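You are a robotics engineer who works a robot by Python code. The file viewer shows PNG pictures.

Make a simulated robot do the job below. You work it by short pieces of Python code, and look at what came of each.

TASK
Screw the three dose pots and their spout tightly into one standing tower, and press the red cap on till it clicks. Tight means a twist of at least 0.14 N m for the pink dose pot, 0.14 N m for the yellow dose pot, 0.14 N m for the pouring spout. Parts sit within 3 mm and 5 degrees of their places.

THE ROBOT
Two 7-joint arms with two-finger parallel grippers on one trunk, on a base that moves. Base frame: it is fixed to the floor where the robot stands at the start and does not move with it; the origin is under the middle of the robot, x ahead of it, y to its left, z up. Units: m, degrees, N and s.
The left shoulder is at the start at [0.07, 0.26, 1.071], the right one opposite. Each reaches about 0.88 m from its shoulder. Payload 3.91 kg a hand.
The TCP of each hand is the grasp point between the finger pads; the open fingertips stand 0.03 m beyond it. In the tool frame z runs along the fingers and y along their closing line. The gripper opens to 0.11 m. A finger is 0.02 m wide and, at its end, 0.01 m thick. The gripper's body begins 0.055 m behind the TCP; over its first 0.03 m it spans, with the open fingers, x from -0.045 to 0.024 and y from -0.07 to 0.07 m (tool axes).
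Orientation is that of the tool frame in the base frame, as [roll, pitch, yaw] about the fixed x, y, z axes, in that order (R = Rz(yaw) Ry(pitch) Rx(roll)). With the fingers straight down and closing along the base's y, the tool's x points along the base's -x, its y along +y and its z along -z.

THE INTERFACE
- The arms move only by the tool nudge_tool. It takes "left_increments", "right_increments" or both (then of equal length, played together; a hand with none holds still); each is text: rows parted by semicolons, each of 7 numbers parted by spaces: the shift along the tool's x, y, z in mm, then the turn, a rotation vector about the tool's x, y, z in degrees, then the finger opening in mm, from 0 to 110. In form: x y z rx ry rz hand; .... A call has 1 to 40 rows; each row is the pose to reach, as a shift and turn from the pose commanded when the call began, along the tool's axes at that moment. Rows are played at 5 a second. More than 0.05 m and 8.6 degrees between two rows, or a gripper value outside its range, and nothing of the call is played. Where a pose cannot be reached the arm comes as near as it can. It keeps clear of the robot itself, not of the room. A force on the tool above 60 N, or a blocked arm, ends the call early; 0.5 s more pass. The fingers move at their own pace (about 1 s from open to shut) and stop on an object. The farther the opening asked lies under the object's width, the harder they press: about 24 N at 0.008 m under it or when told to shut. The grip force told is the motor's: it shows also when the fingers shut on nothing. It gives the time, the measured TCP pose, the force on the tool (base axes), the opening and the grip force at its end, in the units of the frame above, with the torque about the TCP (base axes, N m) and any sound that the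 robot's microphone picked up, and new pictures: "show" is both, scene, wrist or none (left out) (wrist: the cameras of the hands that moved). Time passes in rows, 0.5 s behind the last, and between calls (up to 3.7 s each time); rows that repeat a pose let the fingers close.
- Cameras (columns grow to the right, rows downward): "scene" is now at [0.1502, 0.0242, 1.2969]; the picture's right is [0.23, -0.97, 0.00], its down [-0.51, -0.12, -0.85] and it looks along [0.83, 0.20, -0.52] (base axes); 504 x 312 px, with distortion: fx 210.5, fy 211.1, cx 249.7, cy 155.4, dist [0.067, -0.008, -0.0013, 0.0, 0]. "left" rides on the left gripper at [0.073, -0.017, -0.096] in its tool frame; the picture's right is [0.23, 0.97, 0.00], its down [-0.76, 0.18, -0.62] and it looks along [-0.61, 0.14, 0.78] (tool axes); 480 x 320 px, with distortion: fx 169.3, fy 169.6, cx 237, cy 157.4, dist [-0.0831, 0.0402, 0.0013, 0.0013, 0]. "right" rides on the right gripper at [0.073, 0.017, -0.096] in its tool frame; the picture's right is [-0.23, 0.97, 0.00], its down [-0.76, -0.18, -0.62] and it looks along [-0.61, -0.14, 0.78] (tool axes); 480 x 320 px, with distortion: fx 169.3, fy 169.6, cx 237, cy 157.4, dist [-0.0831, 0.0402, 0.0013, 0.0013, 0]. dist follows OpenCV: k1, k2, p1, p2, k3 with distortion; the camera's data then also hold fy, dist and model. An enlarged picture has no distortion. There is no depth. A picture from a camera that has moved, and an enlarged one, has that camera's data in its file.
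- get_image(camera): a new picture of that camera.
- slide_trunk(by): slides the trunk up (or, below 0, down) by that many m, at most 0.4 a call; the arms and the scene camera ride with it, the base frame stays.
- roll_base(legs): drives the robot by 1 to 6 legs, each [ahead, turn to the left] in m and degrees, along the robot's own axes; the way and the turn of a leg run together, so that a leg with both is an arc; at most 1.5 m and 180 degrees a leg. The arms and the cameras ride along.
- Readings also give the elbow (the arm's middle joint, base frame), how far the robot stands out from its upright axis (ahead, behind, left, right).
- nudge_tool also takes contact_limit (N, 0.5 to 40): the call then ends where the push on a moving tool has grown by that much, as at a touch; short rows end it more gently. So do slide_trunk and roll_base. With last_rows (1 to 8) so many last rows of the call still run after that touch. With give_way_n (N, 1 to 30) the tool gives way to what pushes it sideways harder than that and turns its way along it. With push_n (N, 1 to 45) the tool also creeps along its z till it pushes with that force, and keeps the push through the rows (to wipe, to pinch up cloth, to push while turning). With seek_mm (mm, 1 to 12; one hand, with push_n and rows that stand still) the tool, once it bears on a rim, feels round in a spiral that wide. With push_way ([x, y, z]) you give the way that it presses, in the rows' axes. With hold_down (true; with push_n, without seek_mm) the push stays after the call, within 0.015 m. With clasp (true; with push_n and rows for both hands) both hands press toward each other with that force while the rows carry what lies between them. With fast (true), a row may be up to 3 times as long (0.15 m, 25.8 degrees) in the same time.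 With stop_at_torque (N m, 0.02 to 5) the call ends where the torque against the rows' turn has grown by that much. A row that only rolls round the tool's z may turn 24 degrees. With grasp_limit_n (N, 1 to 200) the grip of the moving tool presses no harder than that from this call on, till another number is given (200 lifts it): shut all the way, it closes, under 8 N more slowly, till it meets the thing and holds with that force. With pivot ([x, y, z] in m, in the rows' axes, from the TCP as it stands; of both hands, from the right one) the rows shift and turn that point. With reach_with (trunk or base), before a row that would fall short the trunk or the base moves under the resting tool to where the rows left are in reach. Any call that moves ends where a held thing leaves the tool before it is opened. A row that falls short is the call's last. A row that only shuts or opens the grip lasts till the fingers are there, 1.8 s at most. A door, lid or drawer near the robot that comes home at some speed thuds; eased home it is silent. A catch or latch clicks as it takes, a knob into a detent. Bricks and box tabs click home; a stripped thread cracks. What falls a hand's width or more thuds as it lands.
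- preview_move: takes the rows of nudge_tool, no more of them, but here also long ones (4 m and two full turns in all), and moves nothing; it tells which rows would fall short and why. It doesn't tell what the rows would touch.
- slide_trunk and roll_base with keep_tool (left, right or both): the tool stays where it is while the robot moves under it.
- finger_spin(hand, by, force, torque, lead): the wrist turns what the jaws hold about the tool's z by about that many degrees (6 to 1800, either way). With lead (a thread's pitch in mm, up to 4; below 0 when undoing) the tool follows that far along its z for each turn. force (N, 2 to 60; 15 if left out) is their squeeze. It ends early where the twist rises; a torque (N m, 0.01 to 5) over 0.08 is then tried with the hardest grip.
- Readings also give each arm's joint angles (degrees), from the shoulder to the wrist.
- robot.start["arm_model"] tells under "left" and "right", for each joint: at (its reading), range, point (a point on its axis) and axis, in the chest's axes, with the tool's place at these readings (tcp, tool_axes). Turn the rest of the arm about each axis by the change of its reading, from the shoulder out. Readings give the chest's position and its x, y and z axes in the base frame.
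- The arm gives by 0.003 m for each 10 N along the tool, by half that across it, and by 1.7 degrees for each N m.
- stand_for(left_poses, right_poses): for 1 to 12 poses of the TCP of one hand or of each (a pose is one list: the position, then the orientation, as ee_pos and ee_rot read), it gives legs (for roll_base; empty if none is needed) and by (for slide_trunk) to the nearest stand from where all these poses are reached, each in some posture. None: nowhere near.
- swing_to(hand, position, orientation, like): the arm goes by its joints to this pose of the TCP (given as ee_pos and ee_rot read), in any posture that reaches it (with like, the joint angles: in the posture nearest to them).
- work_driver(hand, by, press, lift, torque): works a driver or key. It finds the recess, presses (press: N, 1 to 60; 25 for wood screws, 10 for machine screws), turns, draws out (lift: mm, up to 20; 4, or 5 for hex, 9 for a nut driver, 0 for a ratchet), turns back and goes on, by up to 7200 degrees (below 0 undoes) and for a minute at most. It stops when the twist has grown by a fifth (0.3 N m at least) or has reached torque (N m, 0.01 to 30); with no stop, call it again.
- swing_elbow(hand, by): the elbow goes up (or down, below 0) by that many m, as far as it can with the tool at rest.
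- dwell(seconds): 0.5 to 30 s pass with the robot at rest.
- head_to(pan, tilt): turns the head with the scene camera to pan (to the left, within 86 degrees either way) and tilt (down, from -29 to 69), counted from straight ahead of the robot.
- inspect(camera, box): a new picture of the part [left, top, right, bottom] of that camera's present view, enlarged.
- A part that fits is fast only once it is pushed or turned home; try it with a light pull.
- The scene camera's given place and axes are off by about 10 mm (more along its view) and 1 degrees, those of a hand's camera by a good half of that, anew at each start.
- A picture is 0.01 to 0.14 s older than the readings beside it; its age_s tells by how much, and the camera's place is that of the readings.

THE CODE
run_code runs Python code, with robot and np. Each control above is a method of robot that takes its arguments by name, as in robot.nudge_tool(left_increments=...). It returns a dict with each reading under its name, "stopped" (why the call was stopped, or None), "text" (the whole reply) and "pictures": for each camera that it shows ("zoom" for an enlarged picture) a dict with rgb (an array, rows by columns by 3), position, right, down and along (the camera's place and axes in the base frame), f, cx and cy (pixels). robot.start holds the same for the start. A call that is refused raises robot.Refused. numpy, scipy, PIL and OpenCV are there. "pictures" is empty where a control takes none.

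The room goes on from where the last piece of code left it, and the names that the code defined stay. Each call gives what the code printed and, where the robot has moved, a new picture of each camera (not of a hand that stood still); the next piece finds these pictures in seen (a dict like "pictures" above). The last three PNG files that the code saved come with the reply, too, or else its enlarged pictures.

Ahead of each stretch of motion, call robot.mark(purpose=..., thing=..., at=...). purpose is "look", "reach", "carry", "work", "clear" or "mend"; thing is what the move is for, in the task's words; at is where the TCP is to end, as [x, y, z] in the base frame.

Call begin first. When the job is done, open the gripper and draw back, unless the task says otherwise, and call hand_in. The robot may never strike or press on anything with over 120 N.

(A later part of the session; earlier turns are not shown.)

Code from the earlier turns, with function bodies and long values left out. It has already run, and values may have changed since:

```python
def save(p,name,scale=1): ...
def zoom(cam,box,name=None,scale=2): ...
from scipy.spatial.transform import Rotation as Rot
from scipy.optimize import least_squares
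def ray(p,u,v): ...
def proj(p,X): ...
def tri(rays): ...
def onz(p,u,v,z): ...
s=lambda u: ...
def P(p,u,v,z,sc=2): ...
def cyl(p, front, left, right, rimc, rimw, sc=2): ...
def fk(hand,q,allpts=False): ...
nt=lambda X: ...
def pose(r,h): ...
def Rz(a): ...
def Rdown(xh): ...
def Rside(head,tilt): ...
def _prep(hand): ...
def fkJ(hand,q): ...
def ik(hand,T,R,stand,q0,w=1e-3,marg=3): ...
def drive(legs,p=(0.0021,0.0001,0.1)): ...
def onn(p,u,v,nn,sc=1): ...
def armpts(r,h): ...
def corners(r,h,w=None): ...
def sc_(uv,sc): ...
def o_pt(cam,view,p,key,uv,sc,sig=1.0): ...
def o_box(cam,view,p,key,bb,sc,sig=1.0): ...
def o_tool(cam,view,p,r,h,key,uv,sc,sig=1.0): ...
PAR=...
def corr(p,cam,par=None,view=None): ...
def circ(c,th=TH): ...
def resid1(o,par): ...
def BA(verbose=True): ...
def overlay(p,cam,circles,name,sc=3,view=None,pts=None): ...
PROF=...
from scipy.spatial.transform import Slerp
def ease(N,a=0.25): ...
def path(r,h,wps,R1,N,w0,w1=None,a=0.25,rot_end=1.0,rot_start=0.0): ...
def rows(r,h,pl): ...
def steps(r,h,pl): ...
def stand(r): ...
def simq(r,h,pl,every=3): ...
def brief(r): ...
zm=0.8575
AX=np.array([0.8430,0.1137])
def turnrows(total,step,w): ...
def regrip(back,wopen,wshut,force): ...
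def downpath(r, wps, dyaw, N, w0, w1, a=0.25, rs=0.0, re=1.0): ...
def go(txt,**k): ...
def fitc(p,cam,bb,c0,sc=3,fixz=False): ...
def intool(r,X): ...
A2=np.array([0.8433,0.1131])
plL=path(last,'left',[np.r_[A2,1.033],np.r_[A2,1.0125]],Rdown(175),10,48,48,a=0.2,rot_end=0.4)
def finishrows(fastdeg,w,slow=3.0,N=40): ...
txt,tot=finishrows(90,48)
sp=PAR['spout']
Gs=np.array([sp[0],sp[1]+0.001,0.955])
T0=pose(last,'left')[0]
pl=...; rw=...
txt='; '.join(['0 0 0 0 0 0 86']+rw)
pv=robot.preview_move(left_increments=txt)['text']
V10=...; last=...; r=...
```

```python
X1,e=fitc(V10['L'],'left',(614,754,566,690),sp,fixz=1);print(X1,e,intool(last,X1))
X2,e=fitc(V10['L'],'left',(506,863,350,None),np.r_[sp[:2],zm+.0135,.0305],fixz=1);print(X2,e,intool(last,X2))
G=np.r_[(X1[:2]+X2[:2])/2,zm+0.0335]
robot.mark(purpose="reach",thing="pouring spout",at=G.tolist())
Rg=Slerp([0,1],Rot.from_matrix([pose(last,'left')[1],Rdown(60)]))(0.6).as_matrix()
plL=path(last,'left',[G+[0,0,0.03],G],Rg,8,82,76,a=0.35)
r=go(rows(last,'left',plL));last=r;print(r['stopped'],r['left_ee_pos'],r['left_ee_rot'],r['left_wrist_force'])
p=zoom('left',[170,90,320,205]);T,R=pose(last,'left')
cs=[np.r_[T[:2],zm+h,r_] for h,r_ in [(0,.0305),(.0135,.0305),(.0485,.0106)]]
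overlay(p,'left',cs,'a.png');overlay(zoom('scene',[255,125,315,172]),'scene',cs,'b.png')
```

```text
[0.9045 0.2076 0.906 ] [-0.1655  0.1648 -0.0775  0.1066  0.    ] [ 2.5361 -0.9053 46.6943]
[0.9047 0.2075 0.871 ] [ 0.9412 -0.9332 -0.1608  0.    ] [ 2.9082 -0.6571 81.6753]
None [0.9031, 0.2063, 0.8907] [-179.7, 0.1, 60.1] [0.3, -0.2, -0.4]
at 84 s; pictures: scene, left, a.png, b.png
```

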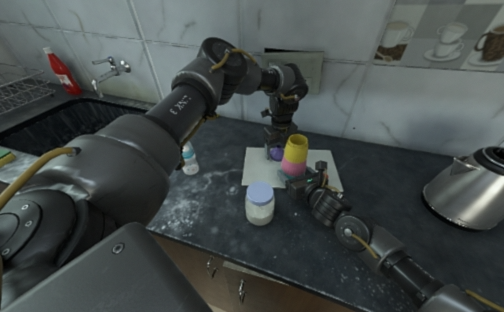

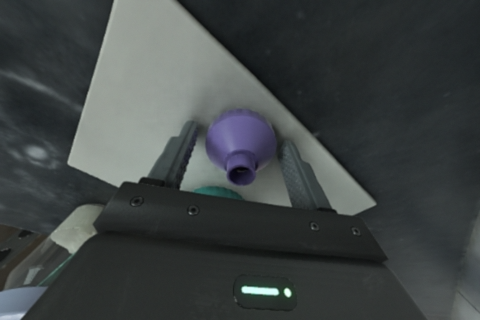

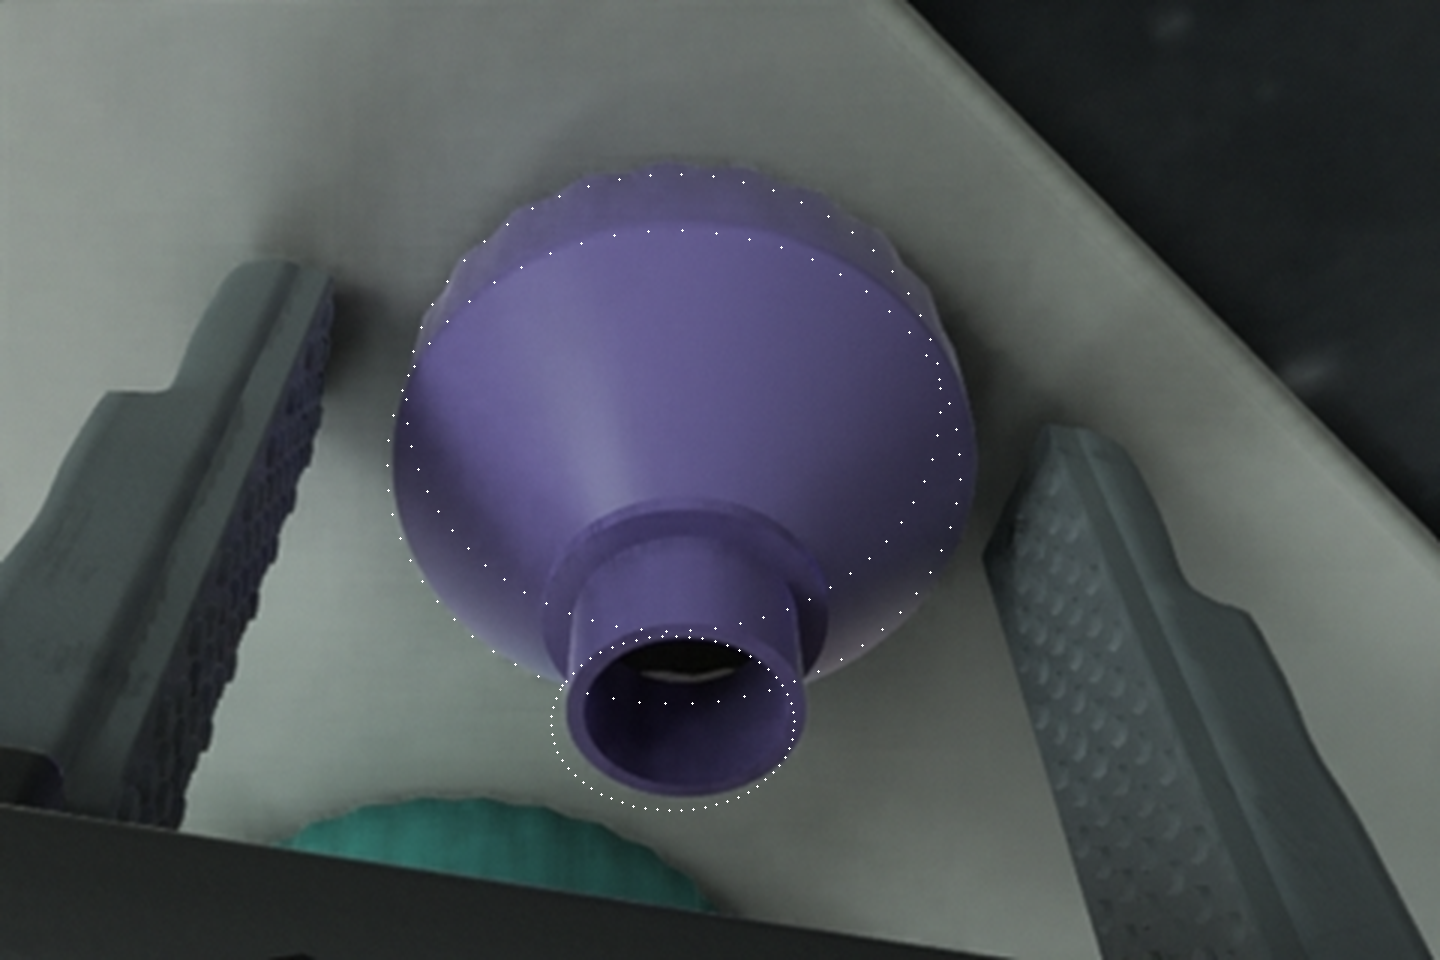

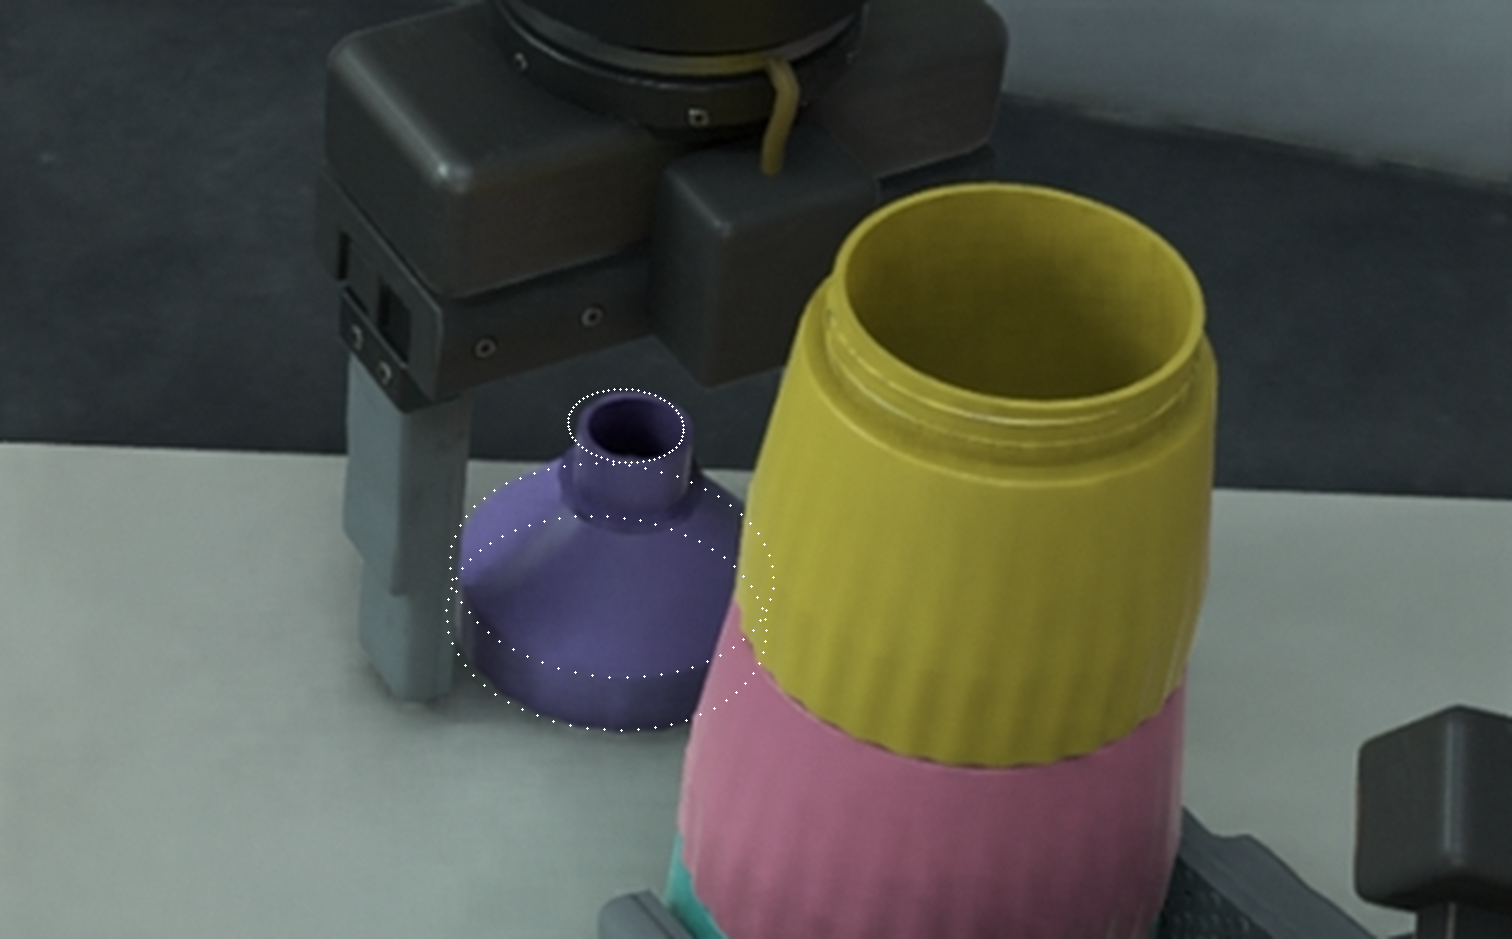

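```python
r=go('0.6 0.8 0 0 0 0 73; 0.6 0.8 0 0 0 0 42',grasp_limit_n=16);last=r
print(r['left_ee_pos'],r['left_gripper_width'],r['left_grasp_force'],r['left_wrist_force'],r['stopped'])
if 0.055<r['left_gripper_width']<0.064 and r['left_grasp_force']>6:
    G=pose(last,'left')[0];A3=np.array([0.8428,0.1140]);H=np.r_[A3,1.066]
    rw,pl=downpath(last,[G+[0,0,0.11],G+[-0.012,-0.018,0.172],H],115,16,42,42,a=0.3,rs=0.33)
    print(steps(last,'left',pl))
    robot.mark(purpose="carry",thing="pouring spout",at=H.tolist())
    r=go('; '.join(rw),fast=True);last=r;brief(r)
    V11={'S':zoom('scene',[266,110,335,172]),'L':zoom('left',[170,70,320,200])};V11r=last
    T,R=pose(last,'left')
    cs=[np.r_[A3,0.9525+h,r_] for h,r_ in [(0,.035),(.054,.0307),(.0645,.0272)]]+[np.r_[T[:2],T[2]-0.033+h,r_] for h,r_ in [(0,.0305),(.0135,.0305),(.0485,.0106)]]
    overlay(V11['S'],'scene',cs,'b.png');overlay(V11['L'],'left',cs,'c.png')
```

```text
[0.9042, 0.2082, 0.8919] 0.0613 14.0 [-0.2, 0.3, 0.8] None
(np.float64(0.027729502162114544), np.float64(15.325159914712174))
t: 89.3
left_ee_pos: [0.845, 0.1136, 1.0667]
left_ee_rot: [179.9, -0.4, 175.1]
left_wrist_force: [-0.4, 0.7, -0.6]
left_ft_torque: [-0.01, 0.0, -0.01]
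left_gripper_width: 0.0613
left_grasp_force: 14.1
left_joint angles: [119.6, 28.7, -123.8, 83.3, -74.9, 27.9, 141.2]
left_elbow: [0.6462, 0.2492, 1.3631]
right_ee_pos: [0.834, 0.103, 0.8882]
right_ee_rot: [179.5, -73.4, 54.9]
right_wrist_force: [-0.9, -1.0, 1.4]
right_ft_torque: [-0.01, -0.04, 0.03]
right_gripper_width: 0.0812
right_grasp_force: 24.2
right_joint angles: [54.9, -12.8, -85.6, 57.3, -0.5, -14.0, -123.0]
right_elbow: [0.5831, -0.3139, 1.0043]
left joints allow a turn about the tool's z of: [320.0, -30.0]
robot x, y, heading: [0.2269, -0.1331, -5.6]
chest position: [0.2289, -0.1332, 1.21]
stops so far: 1
at 89 s; pictures: scene, left, b.png, c.png
```

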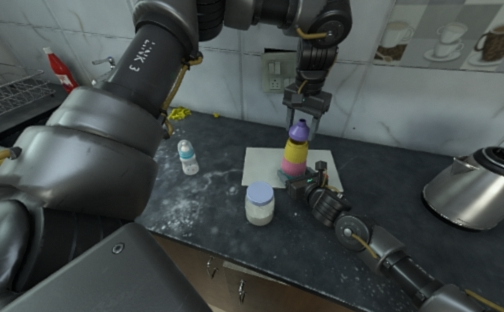

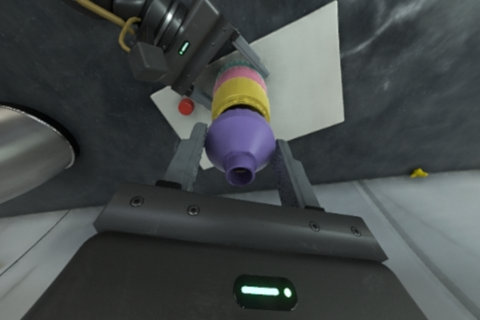

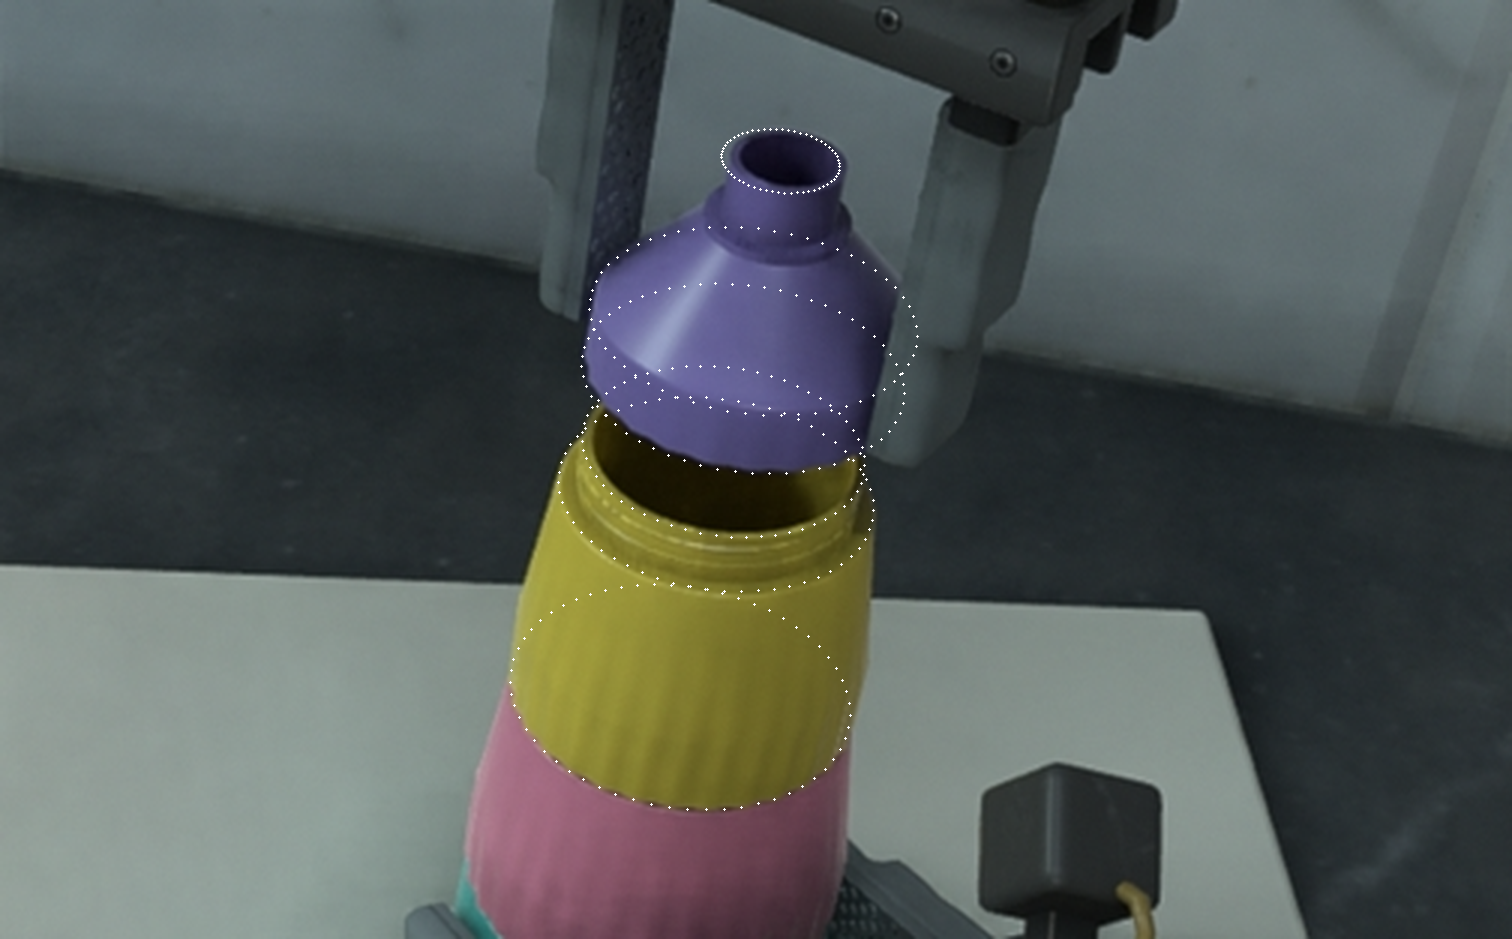

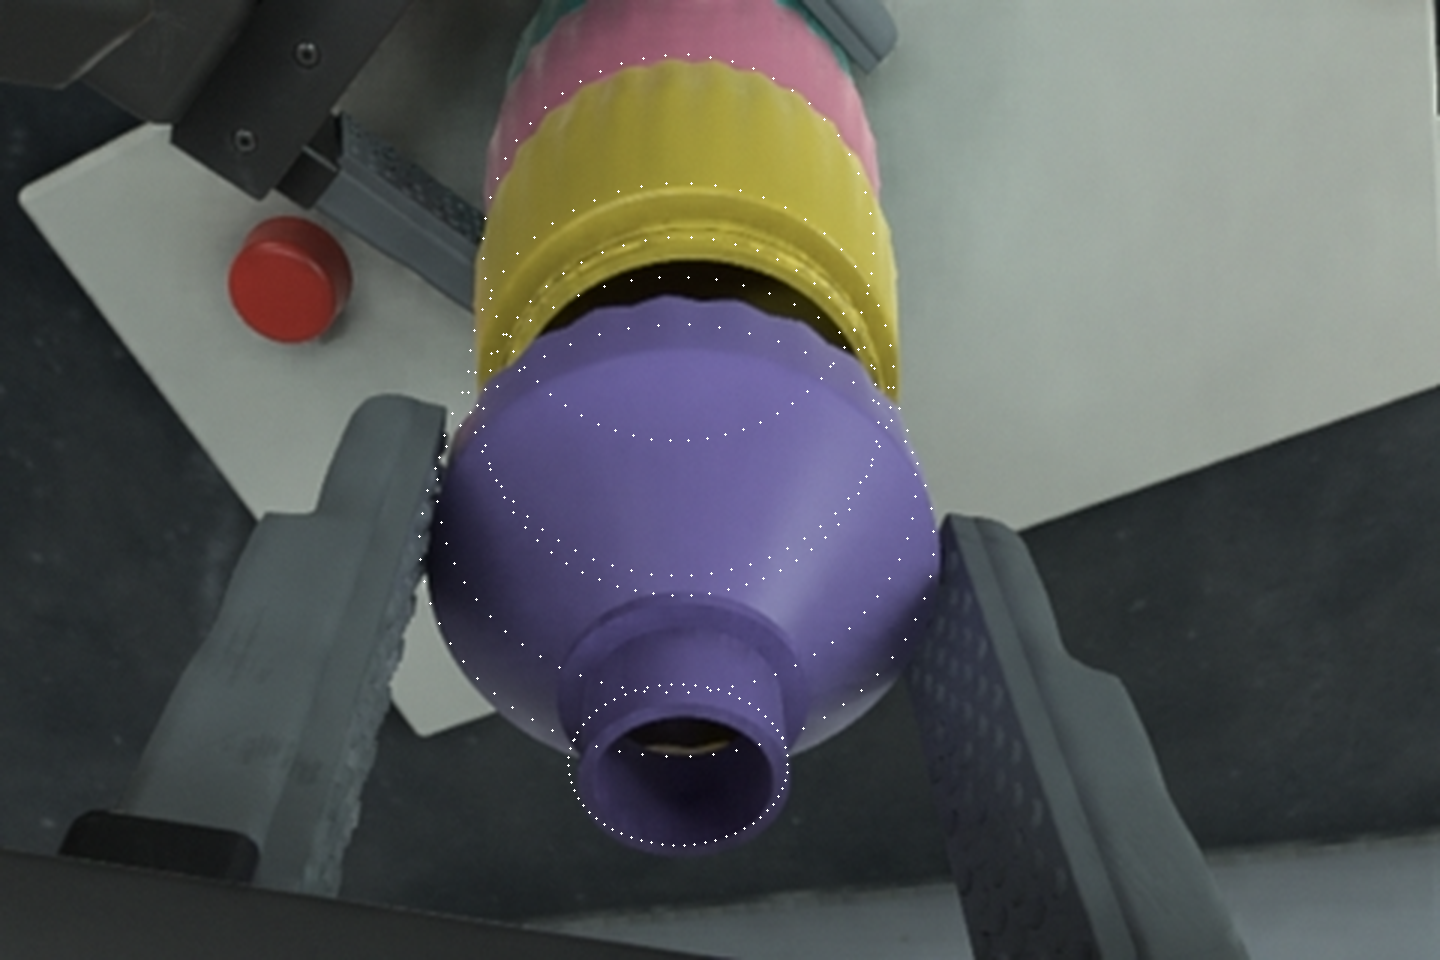

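```python
def fitm(obs,c0,fixz=False):
    def f(x):
        out=[]
        for p_,cam,bb in obs:
            uv=proj(corr(p_,cam),circ(np.r_[x[:2],c0[2] if fixz else x[2],c0[3]]));dat=sc_([np.nan if b_ is None else b_ for b_ in bb],3)
            e=np.array([uv[:,0].min(),uv[:,0].max(),uv[:,1].min(),uv[:,1].max()])-dat;out+=list(e[~np.isnan(e)])
        return np.r_[out,x[2]-c0[2]]
    so=least_squares(f,np.array(c0[:3]),x_scale=.001);return so.x,so.fun.round(1)
c=np.r_[T[:2],T[2]+.0145,.0106]
for fz in (0,1):
    X,e=fitm([(V11['L'],'left',(578,790,705,855)),(V11['S'],'scene',(727,847,130,192))],c,fz);print('nozzle',X,e,intool(last,X))
X,e=fitm([(V11['L'],'left',(427,941,349,None))],np.r_[T[:2],T[2]-.0335+.0135,.0305],1);print('skirt',X,e,intool(last,X))
X,e=fitm([(V11['L'],'left',(478,900,190,None))],np.r_[A3,1.0065,.0307],1);print('yellow shoulder',X,e,intool(last,X))
X,e=fitm([(V10['S'],'scene',(673,933,271,427))],np.r_[A3,1.017,.0272],1);print('yellow rim',X,e)
```

```text
nozzle [0.8503 0.1149 1.0788] [-0.  -1.2  0.   0.5 -0.7 -1.6 -0.1  0.3 -0. ] [ -5.0943   1.7704 -12.1168]
nozzle [0.8479 0.1144 1.0812] [-1.4 -0.6 -1.   0.9 -1.2 -1.9 -1.6 -1.2  0. ] [ -2.756    1.0689 -14.5178]
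skirt [0.8477 0.1149 1.0467] [ 1.3 -1.3 -0.3  0. ] [-2.7335  1.5191 19.9841]
yellow shoulder [0.8436 0.1154 1.0065] [-0.4  0.3  0.1  0. ] [ 1.131   1.5825 60.2122]
yellow rim [0.843  0.1137 1.017 ] [-0.1  0.1 -0.4  0.3  0. ]
at 89 s; pictures: none, as the robot has not moved
```

```python
A4=T[:2]+[-0.0042,0.0005]
robot.mark(purpose="carry",thing="pouring spout",at=[*A4.tolist(),1.045])
plL=path(last,'left',[np.r_[A4,1.060],np.r_[A4,1.0395]],None,10,42,42,a=0.2)
r=go(rows(last,'left',plL),contact_limit=4);last=r;print(r['stopped'],r['left_ee_pos'],r['left_wrist_force'],r['left_ft_torque'])
zoom('left',[170,70,320,200],'a.png',2);zoom('scene',[272,118,325,162],'b.png',2);
```

```text
stopped in row 10 (left hand): the force on the tool changed by as much as was asked; the commanded pose now lies on the row's line, as far along as the tool got [0.8399, 0.1142, 1.0431] [0.4, -0.5, 0.9] [0.0, -0.03, -0.01]
at 92 s; pictures: scene, left, a.png, b.png
```

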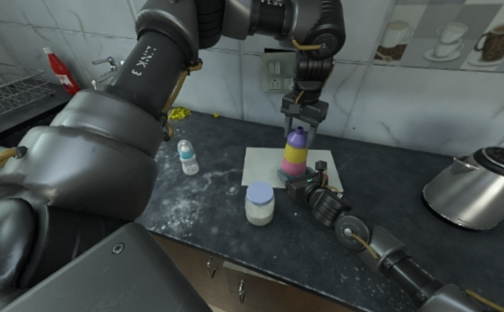

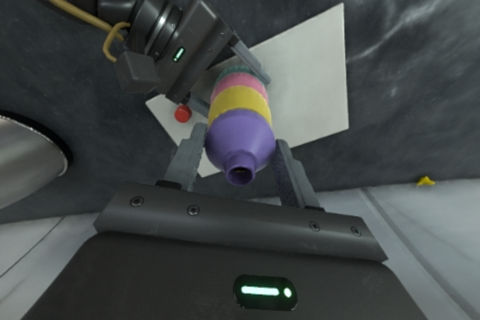

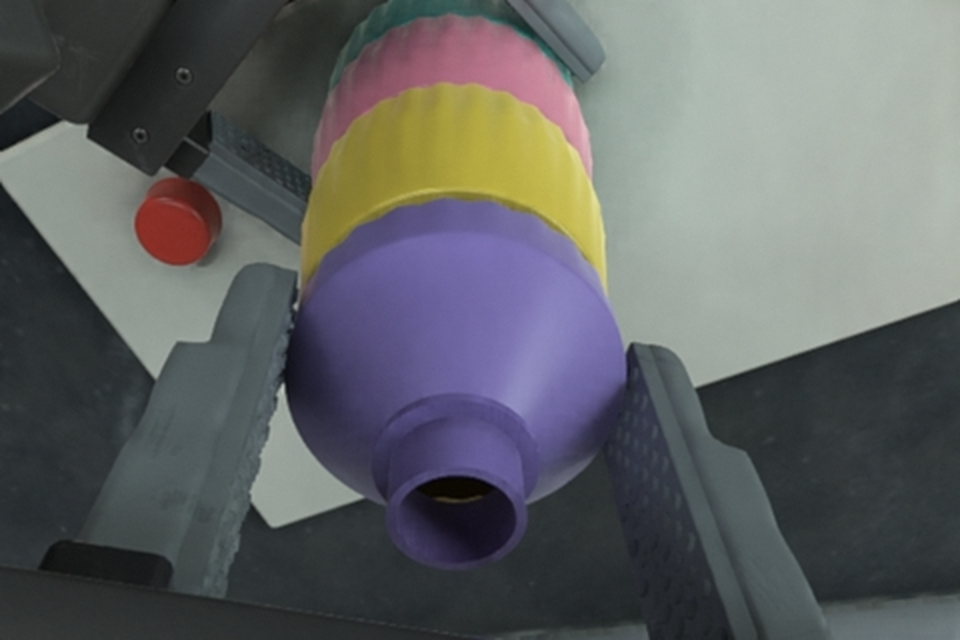

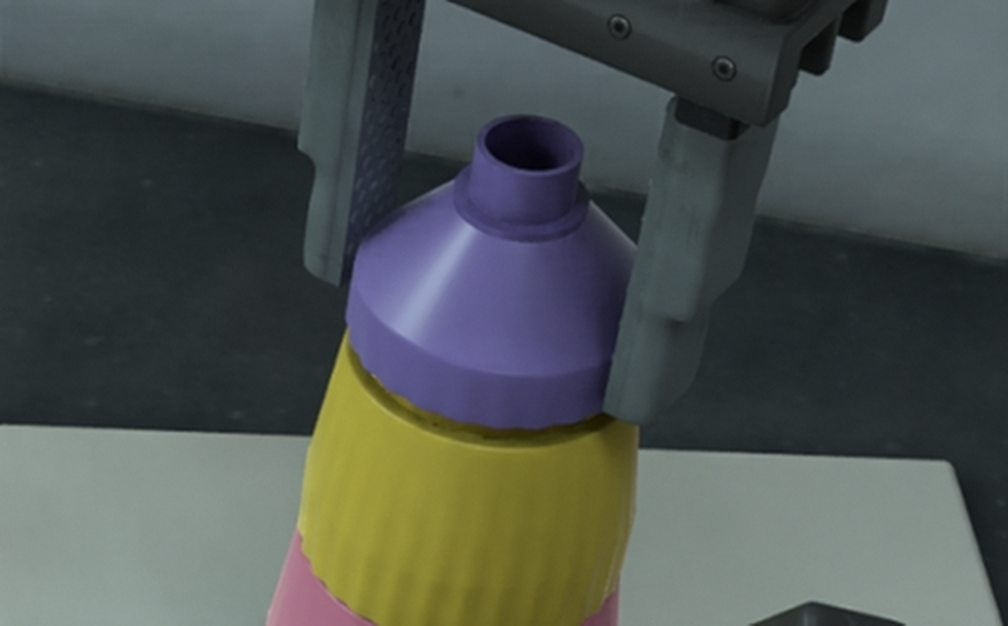

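```python
robot.mark(purpose="work",thing="pouring spout",at=[0.843,0.114,1.04])
r=go(turnrows(305,22,42),push_n=3,stop_at_torque=0.16,pivot=[-0.0028,0.0004,0])
if r:
    last=r;brief(r)
    V12={'L':zoom('left',[170,70,320,200],'a.png',3),'S':zoom('scene',[272,118,325,162],'b.png',3)}
```

```text
t: 95.8
left_ee_pos: [0.8415, 0.1112, 1.0402]
left_ee_rot: [179.8, -0.3, -129.9]
left_wrist_force: [-0.1, 1.2, 2.9]
left_ft_torque: [-0.01, -0.13, 0.02]
left_gripper_width: 0.0615
left_grasp_force: 13.9
left_joint angles: [127.3, 22.0, -147.8, 90.2, -48.0, 34.4, -151.1]
left_elbow: [0.6297, 0.2177, 1.4067]
right_ee_pos: [0.8338, 0.1026, 0.8884]
right_ee_rot: [-179.9, -73.3, 54.0]
right_wrist_force: [-0.1, -1.7, -0.2]
right_ft_torque: [0.03, 0.07, -0.06]
right_gripper_width: 0.0812
right_grasp_force: 23.6
right_joint angles: [54.9, -12.8, -85.5, 57.4, -0.6, -14.1, -122.9]
right_elbow: [0.5831, -0.3139, 1.0043]
left joints allow a turn about the tool's z of: [20.0, -330.0]
robot x, y, heading: [0.2269, -0.1331, -5.6]
chest position: [0.2287, -0.1333, 1.21]
stops so far: 1
at 96 s; pictures: scene, left, a.png, b.png
```

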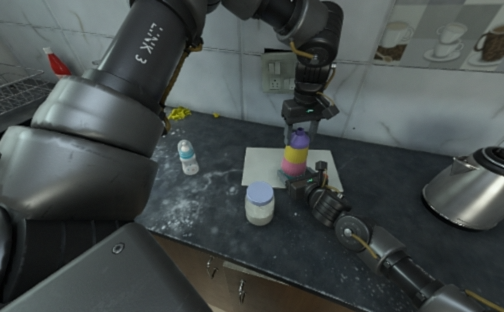

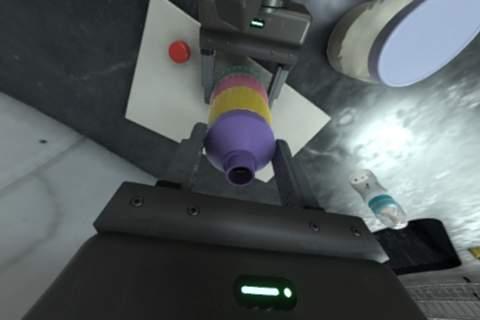

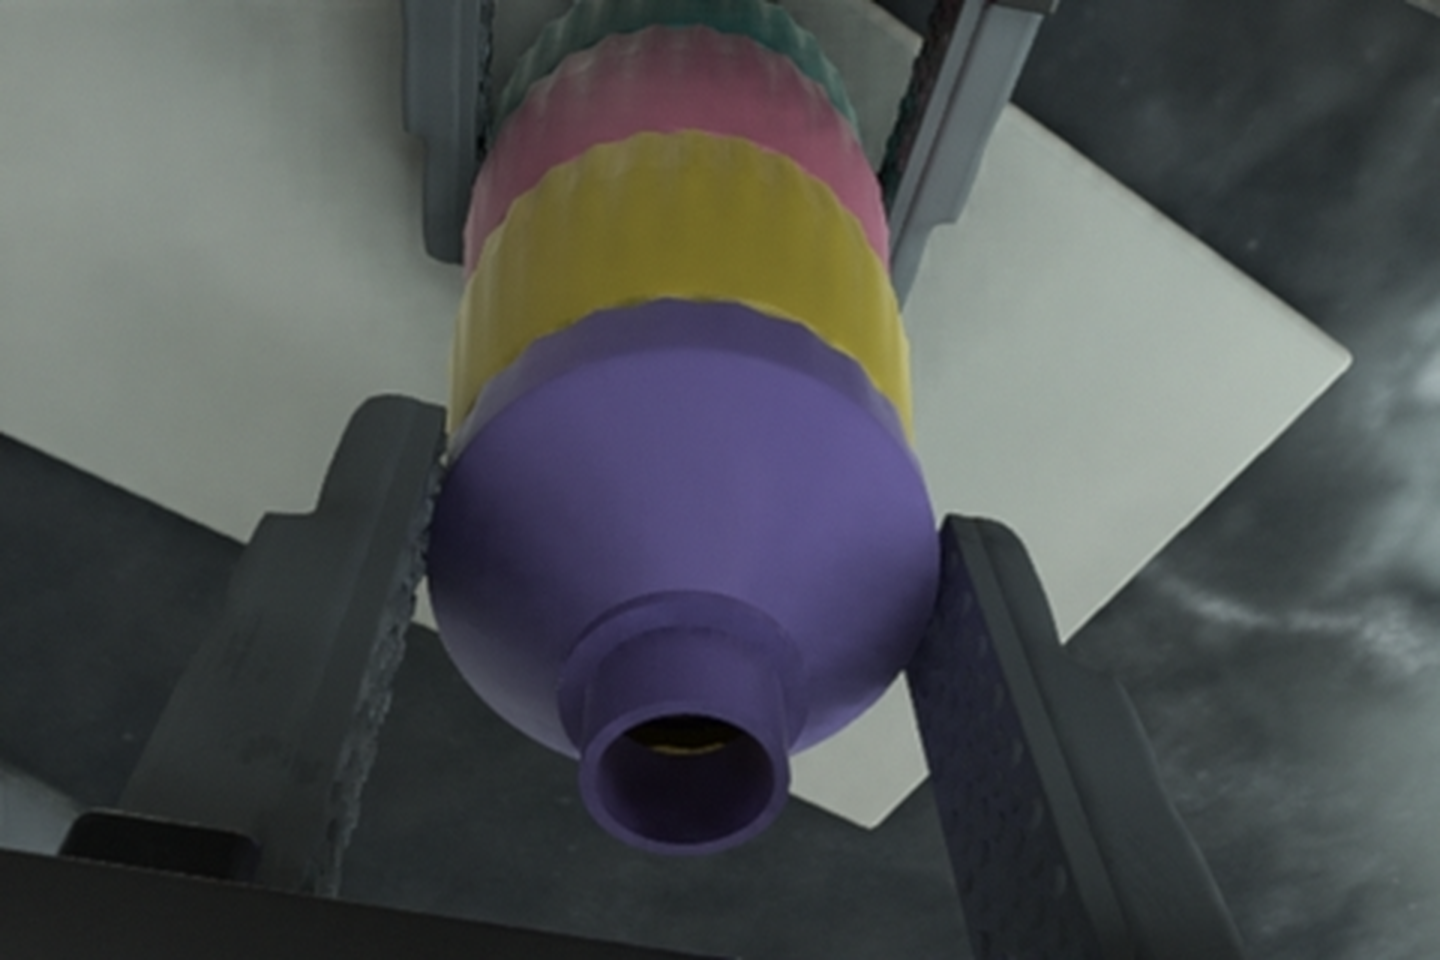

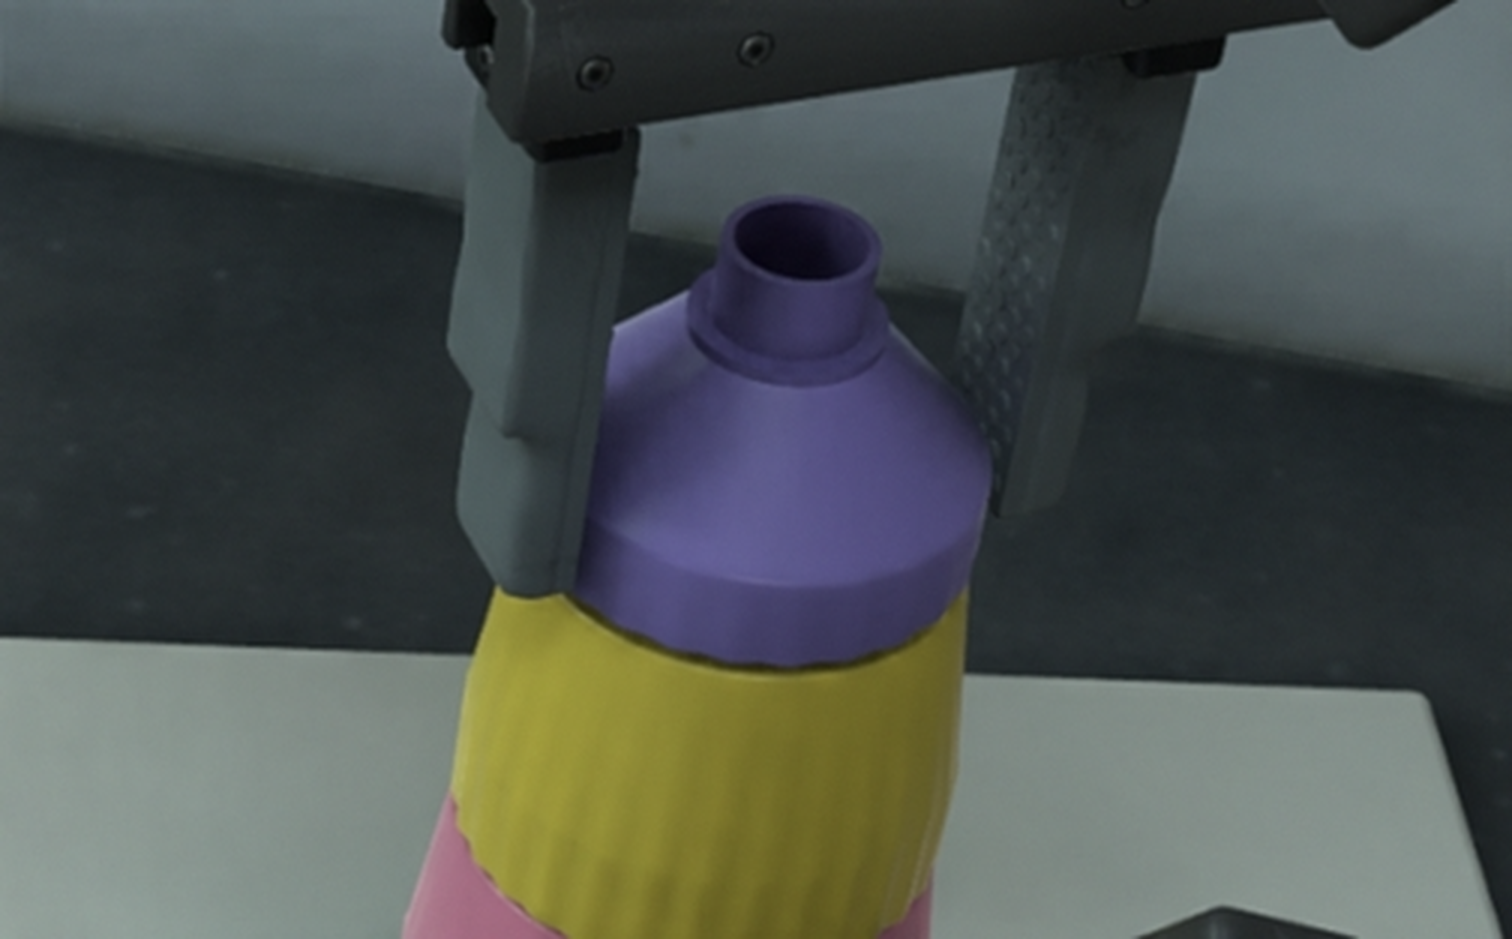

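```python
N=10
rw=['0 0 0 0 0 0 75']+[f'0 0 -2 0 0 {-180*u:.2f} 75' for u in ease(N,0.15)]+['0 0 -2 0 0 -180 42']
r=go('; '.join(rw),grasp_limit_n=16,pivot=[-0.0014,0.0002,0])
if r:
    last=r;print(r['stopped'],r['left_ee_pos'],r['left_ee_rot'],r['left_gripper_width'],r['left_grasp_force'],r['left_wrist_force'],r['left_ft_torque'])
    txt,tot=finishrows(100,42,slow=2.5)
    if not r['stopped']:
        r=go(txt,push_n=3,stop_at_torque=0.19);last=r;brief(r)
        V13={'L':zoom('left',[170,70,320,200],'a.png',2),'S':zoom('scene',[262,118,335,182],'b.png',3),'R':zoom('right',[60,0,340,180],'c.png',2)}
```

```text
None [0.8409, 0.1122, 1.0415] [-179.8, 0.3, 50.4] 0.0616 14.3 [0.6, 0.4, 0.3] [-0.04, -0.05, -0.01]
t: 106.5
left_ee_pos: [0.8439, 0.1136, 1.0408]
left_ee_rot: [180.0, 0.1, -83.7]
left_wrist_force: [-0.9, 0.5, 1.4]
left_ft_torque: [-0.01, -0.03, -0.09]
left_gripper_width: 0.0616
left_grasp_force: 14.1
left_joint angles: [124.1, 25.2, -139.7, 88.6, -57.2, 31.2, -109.1]
left_elbow: [0.6404, 0.2328, 1.389]
right_ee_pos: [0.8335, 0.1023, 0.8886]
right_ee_rot: [-179.4, -73.4, 53.4]
right_wrist_force: [0.7, -0.5, 0.6]
right_ft_torque: [0.01, 0.03, 0.09]
right_gripper_width: 0.0812
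right_grasp_force: 24.3
right_joint angles: [54.8, -12.7, -85.5, 57.5, -0.5, -14.3, -122.8]
right_elbow: [0.5789, -0.3148, 1.0063]
left joints allow a turn about the tool's z of: [60.0, -290.0]
robot x, y, heading: [0.2269, -0.1331, -5.6]
chest position: [0.2277, -0.1308, 1.2116]
stops so far: 1
stopped in row 23 (left hand): the torque grew by the amount asked; the commanded pose is now the measured one
at 106 s; pictures: scene, left, a.png, b.png, c.png
```

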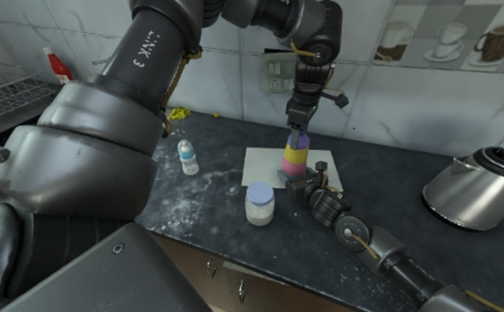

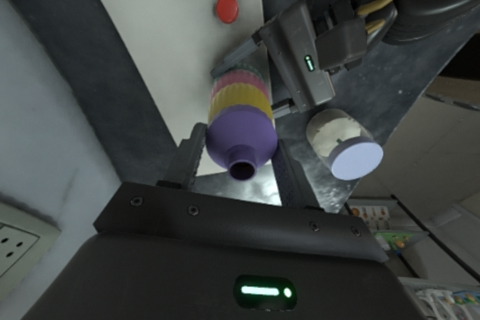

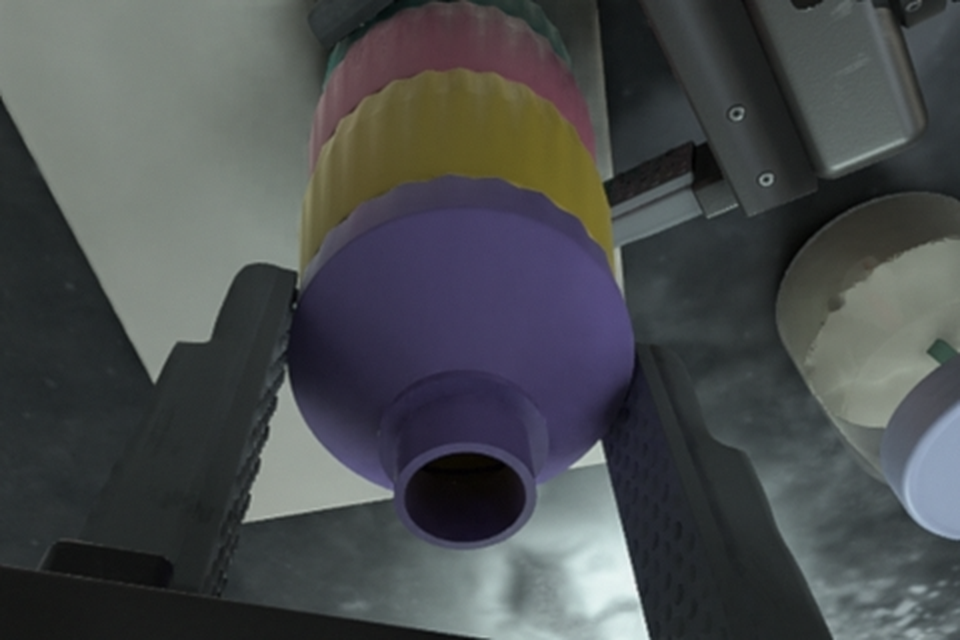

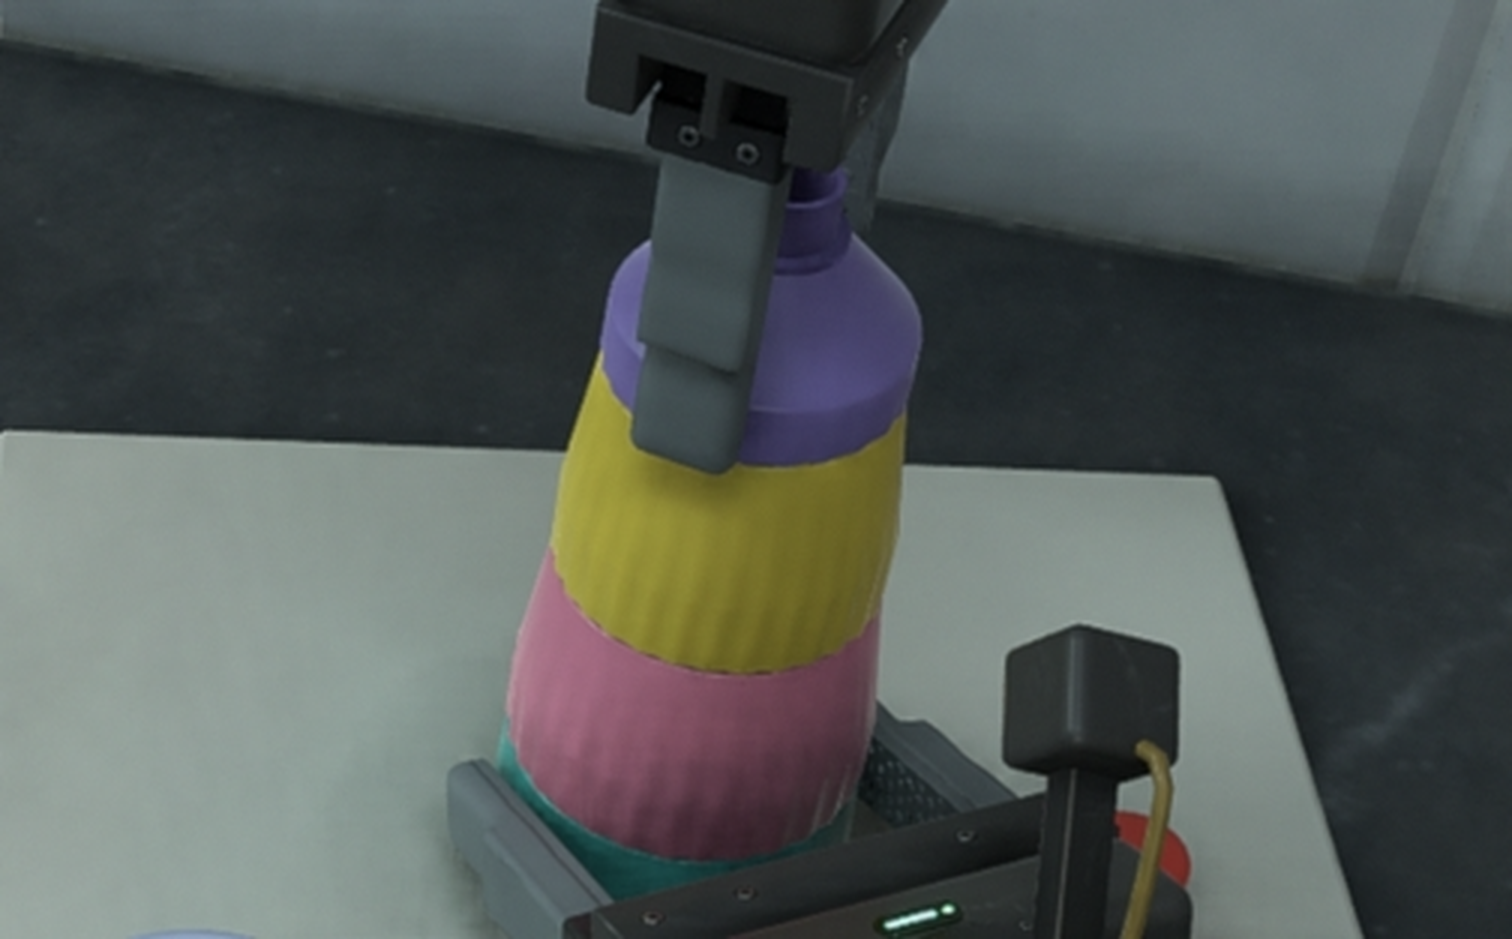

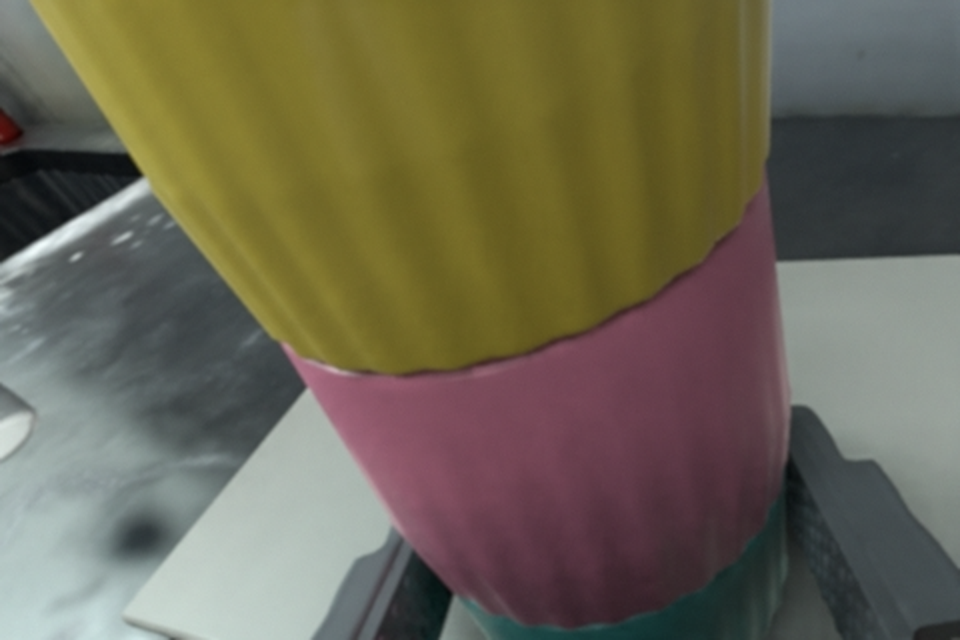

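```python
r=go('0 0 0 0 0 1 42; 0 0 0 0 0 2 42; 0 0 0 0 0 3 42');last=r
print(r['stopped'],r['left_ee_rot'],r['left_ft_torque'],r['right_ft_torque'],r['left_wrist_force'],r['right_wrist_force'],[l for l in r['text'].split('\n') if 'sound' in l or 'crack' in l or 'heard' in l])
```

```text
None [-180.0, 0.1, -86.0] [-0.03, -0.04, 0.21] [-0.06, -0.01, -0.21] [0.6, 0.3, 1.8] [0.3, -0.7, 2.3] []
at 108 s; pictures: scene
```

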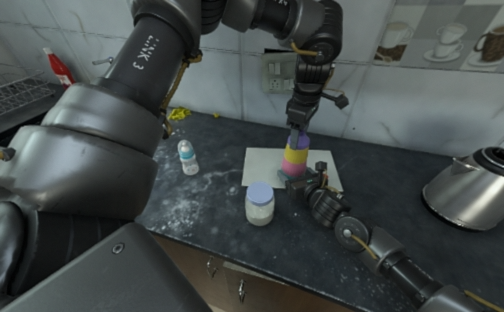

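```python
cp=PAR['cap'];Gc=np.array([cp[0],cp[1],0.918]);T0=pose(last,'left')[0]
pl=path(last,'left',[T0+[0.002,-0.008,0.018],T0+[0.018,-0.05,0.026],np.r_[cp[0]-0.003,cp[1]+0.003,1.03],Gc+[0,0,0.05],Gc],Rdown(-48),14,78,78,a=0.3,rot_start=0.1,rot_end=0.55)
pl=[(T_,R_,78 if i<6 else max(46,78-8*(i-5))) for i,(T_,R_,w) in enumerate(pl)]
txt='0 0 0 0 0 0 78; '+rows(last,'left',pl)
simq(last,'left',pl,2)
pv=robot.preview_move(left_increments=txt)['text'];print(pv,steps(last,'left',pl))
cs=[cp,np.r_[cp[:2],zm,.014]];overlay(zoom('left',[170,0,290,80]),'left',cs,'a.png',2)
```

```text
0 [0.844 0.113 1.044] [ 122.   26. -135.   87.  -62.   30. -114.] 0.0 elb [0.64 0.24 1.38] j5 n,z 0.8 1.301
2 [0.847 0.102 1.061] [ 123.   24. -134.   85.  -63.   32. -113.] 0.0 elb [0.64 0.23 1.39] j5 n,z 0.798 1.316
4 [0.864 0.059 1.066] [ 120.   19. -131.   78.  -66.   34.  -98.] 0.0 elb [0.66 0.19 1.38] j5 n,z 0.799 1.32
6 [0.888 0.025 1.036] [ 114.   13. -129.   68.  -68.   34.  -83.] 0.0 elb [0.68 0.15 1.35] j5 n,z 0.812 1.29
8 [0.892 0.021 0.99 ] [ 109.   13. -128.   66.  -66.   30.  -78.] 0.0 elb [0.69 0.15 1.31] j5 n,z 0.819 1.247
10 [0.892 0.02  0.944] [ 104.   13. -128.   66.  -63.   27.  -78.] 0.0 elb [0.69 0.14 1.28] j5 n,z 0.823 1.203
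12 [0.892 0.02  0.921] [ 102.   13. -129.   65.  -61.   25.  -78.] 0.0 elb [0.7  0.14 1.27] j5 n,z 0.824 1.181
13 [0.892 0.02  0.918] [ 101.   12. -129.   65.  -61.   25.  -78.] 0.0 elb [0.7  0.14 1.27] j5 n,z 0.824 1.178
every row is in reach (np.float64(0.026928176139726093), np.float64(8.616808780021184))
at 108 s; pictures: scene, a.png
```

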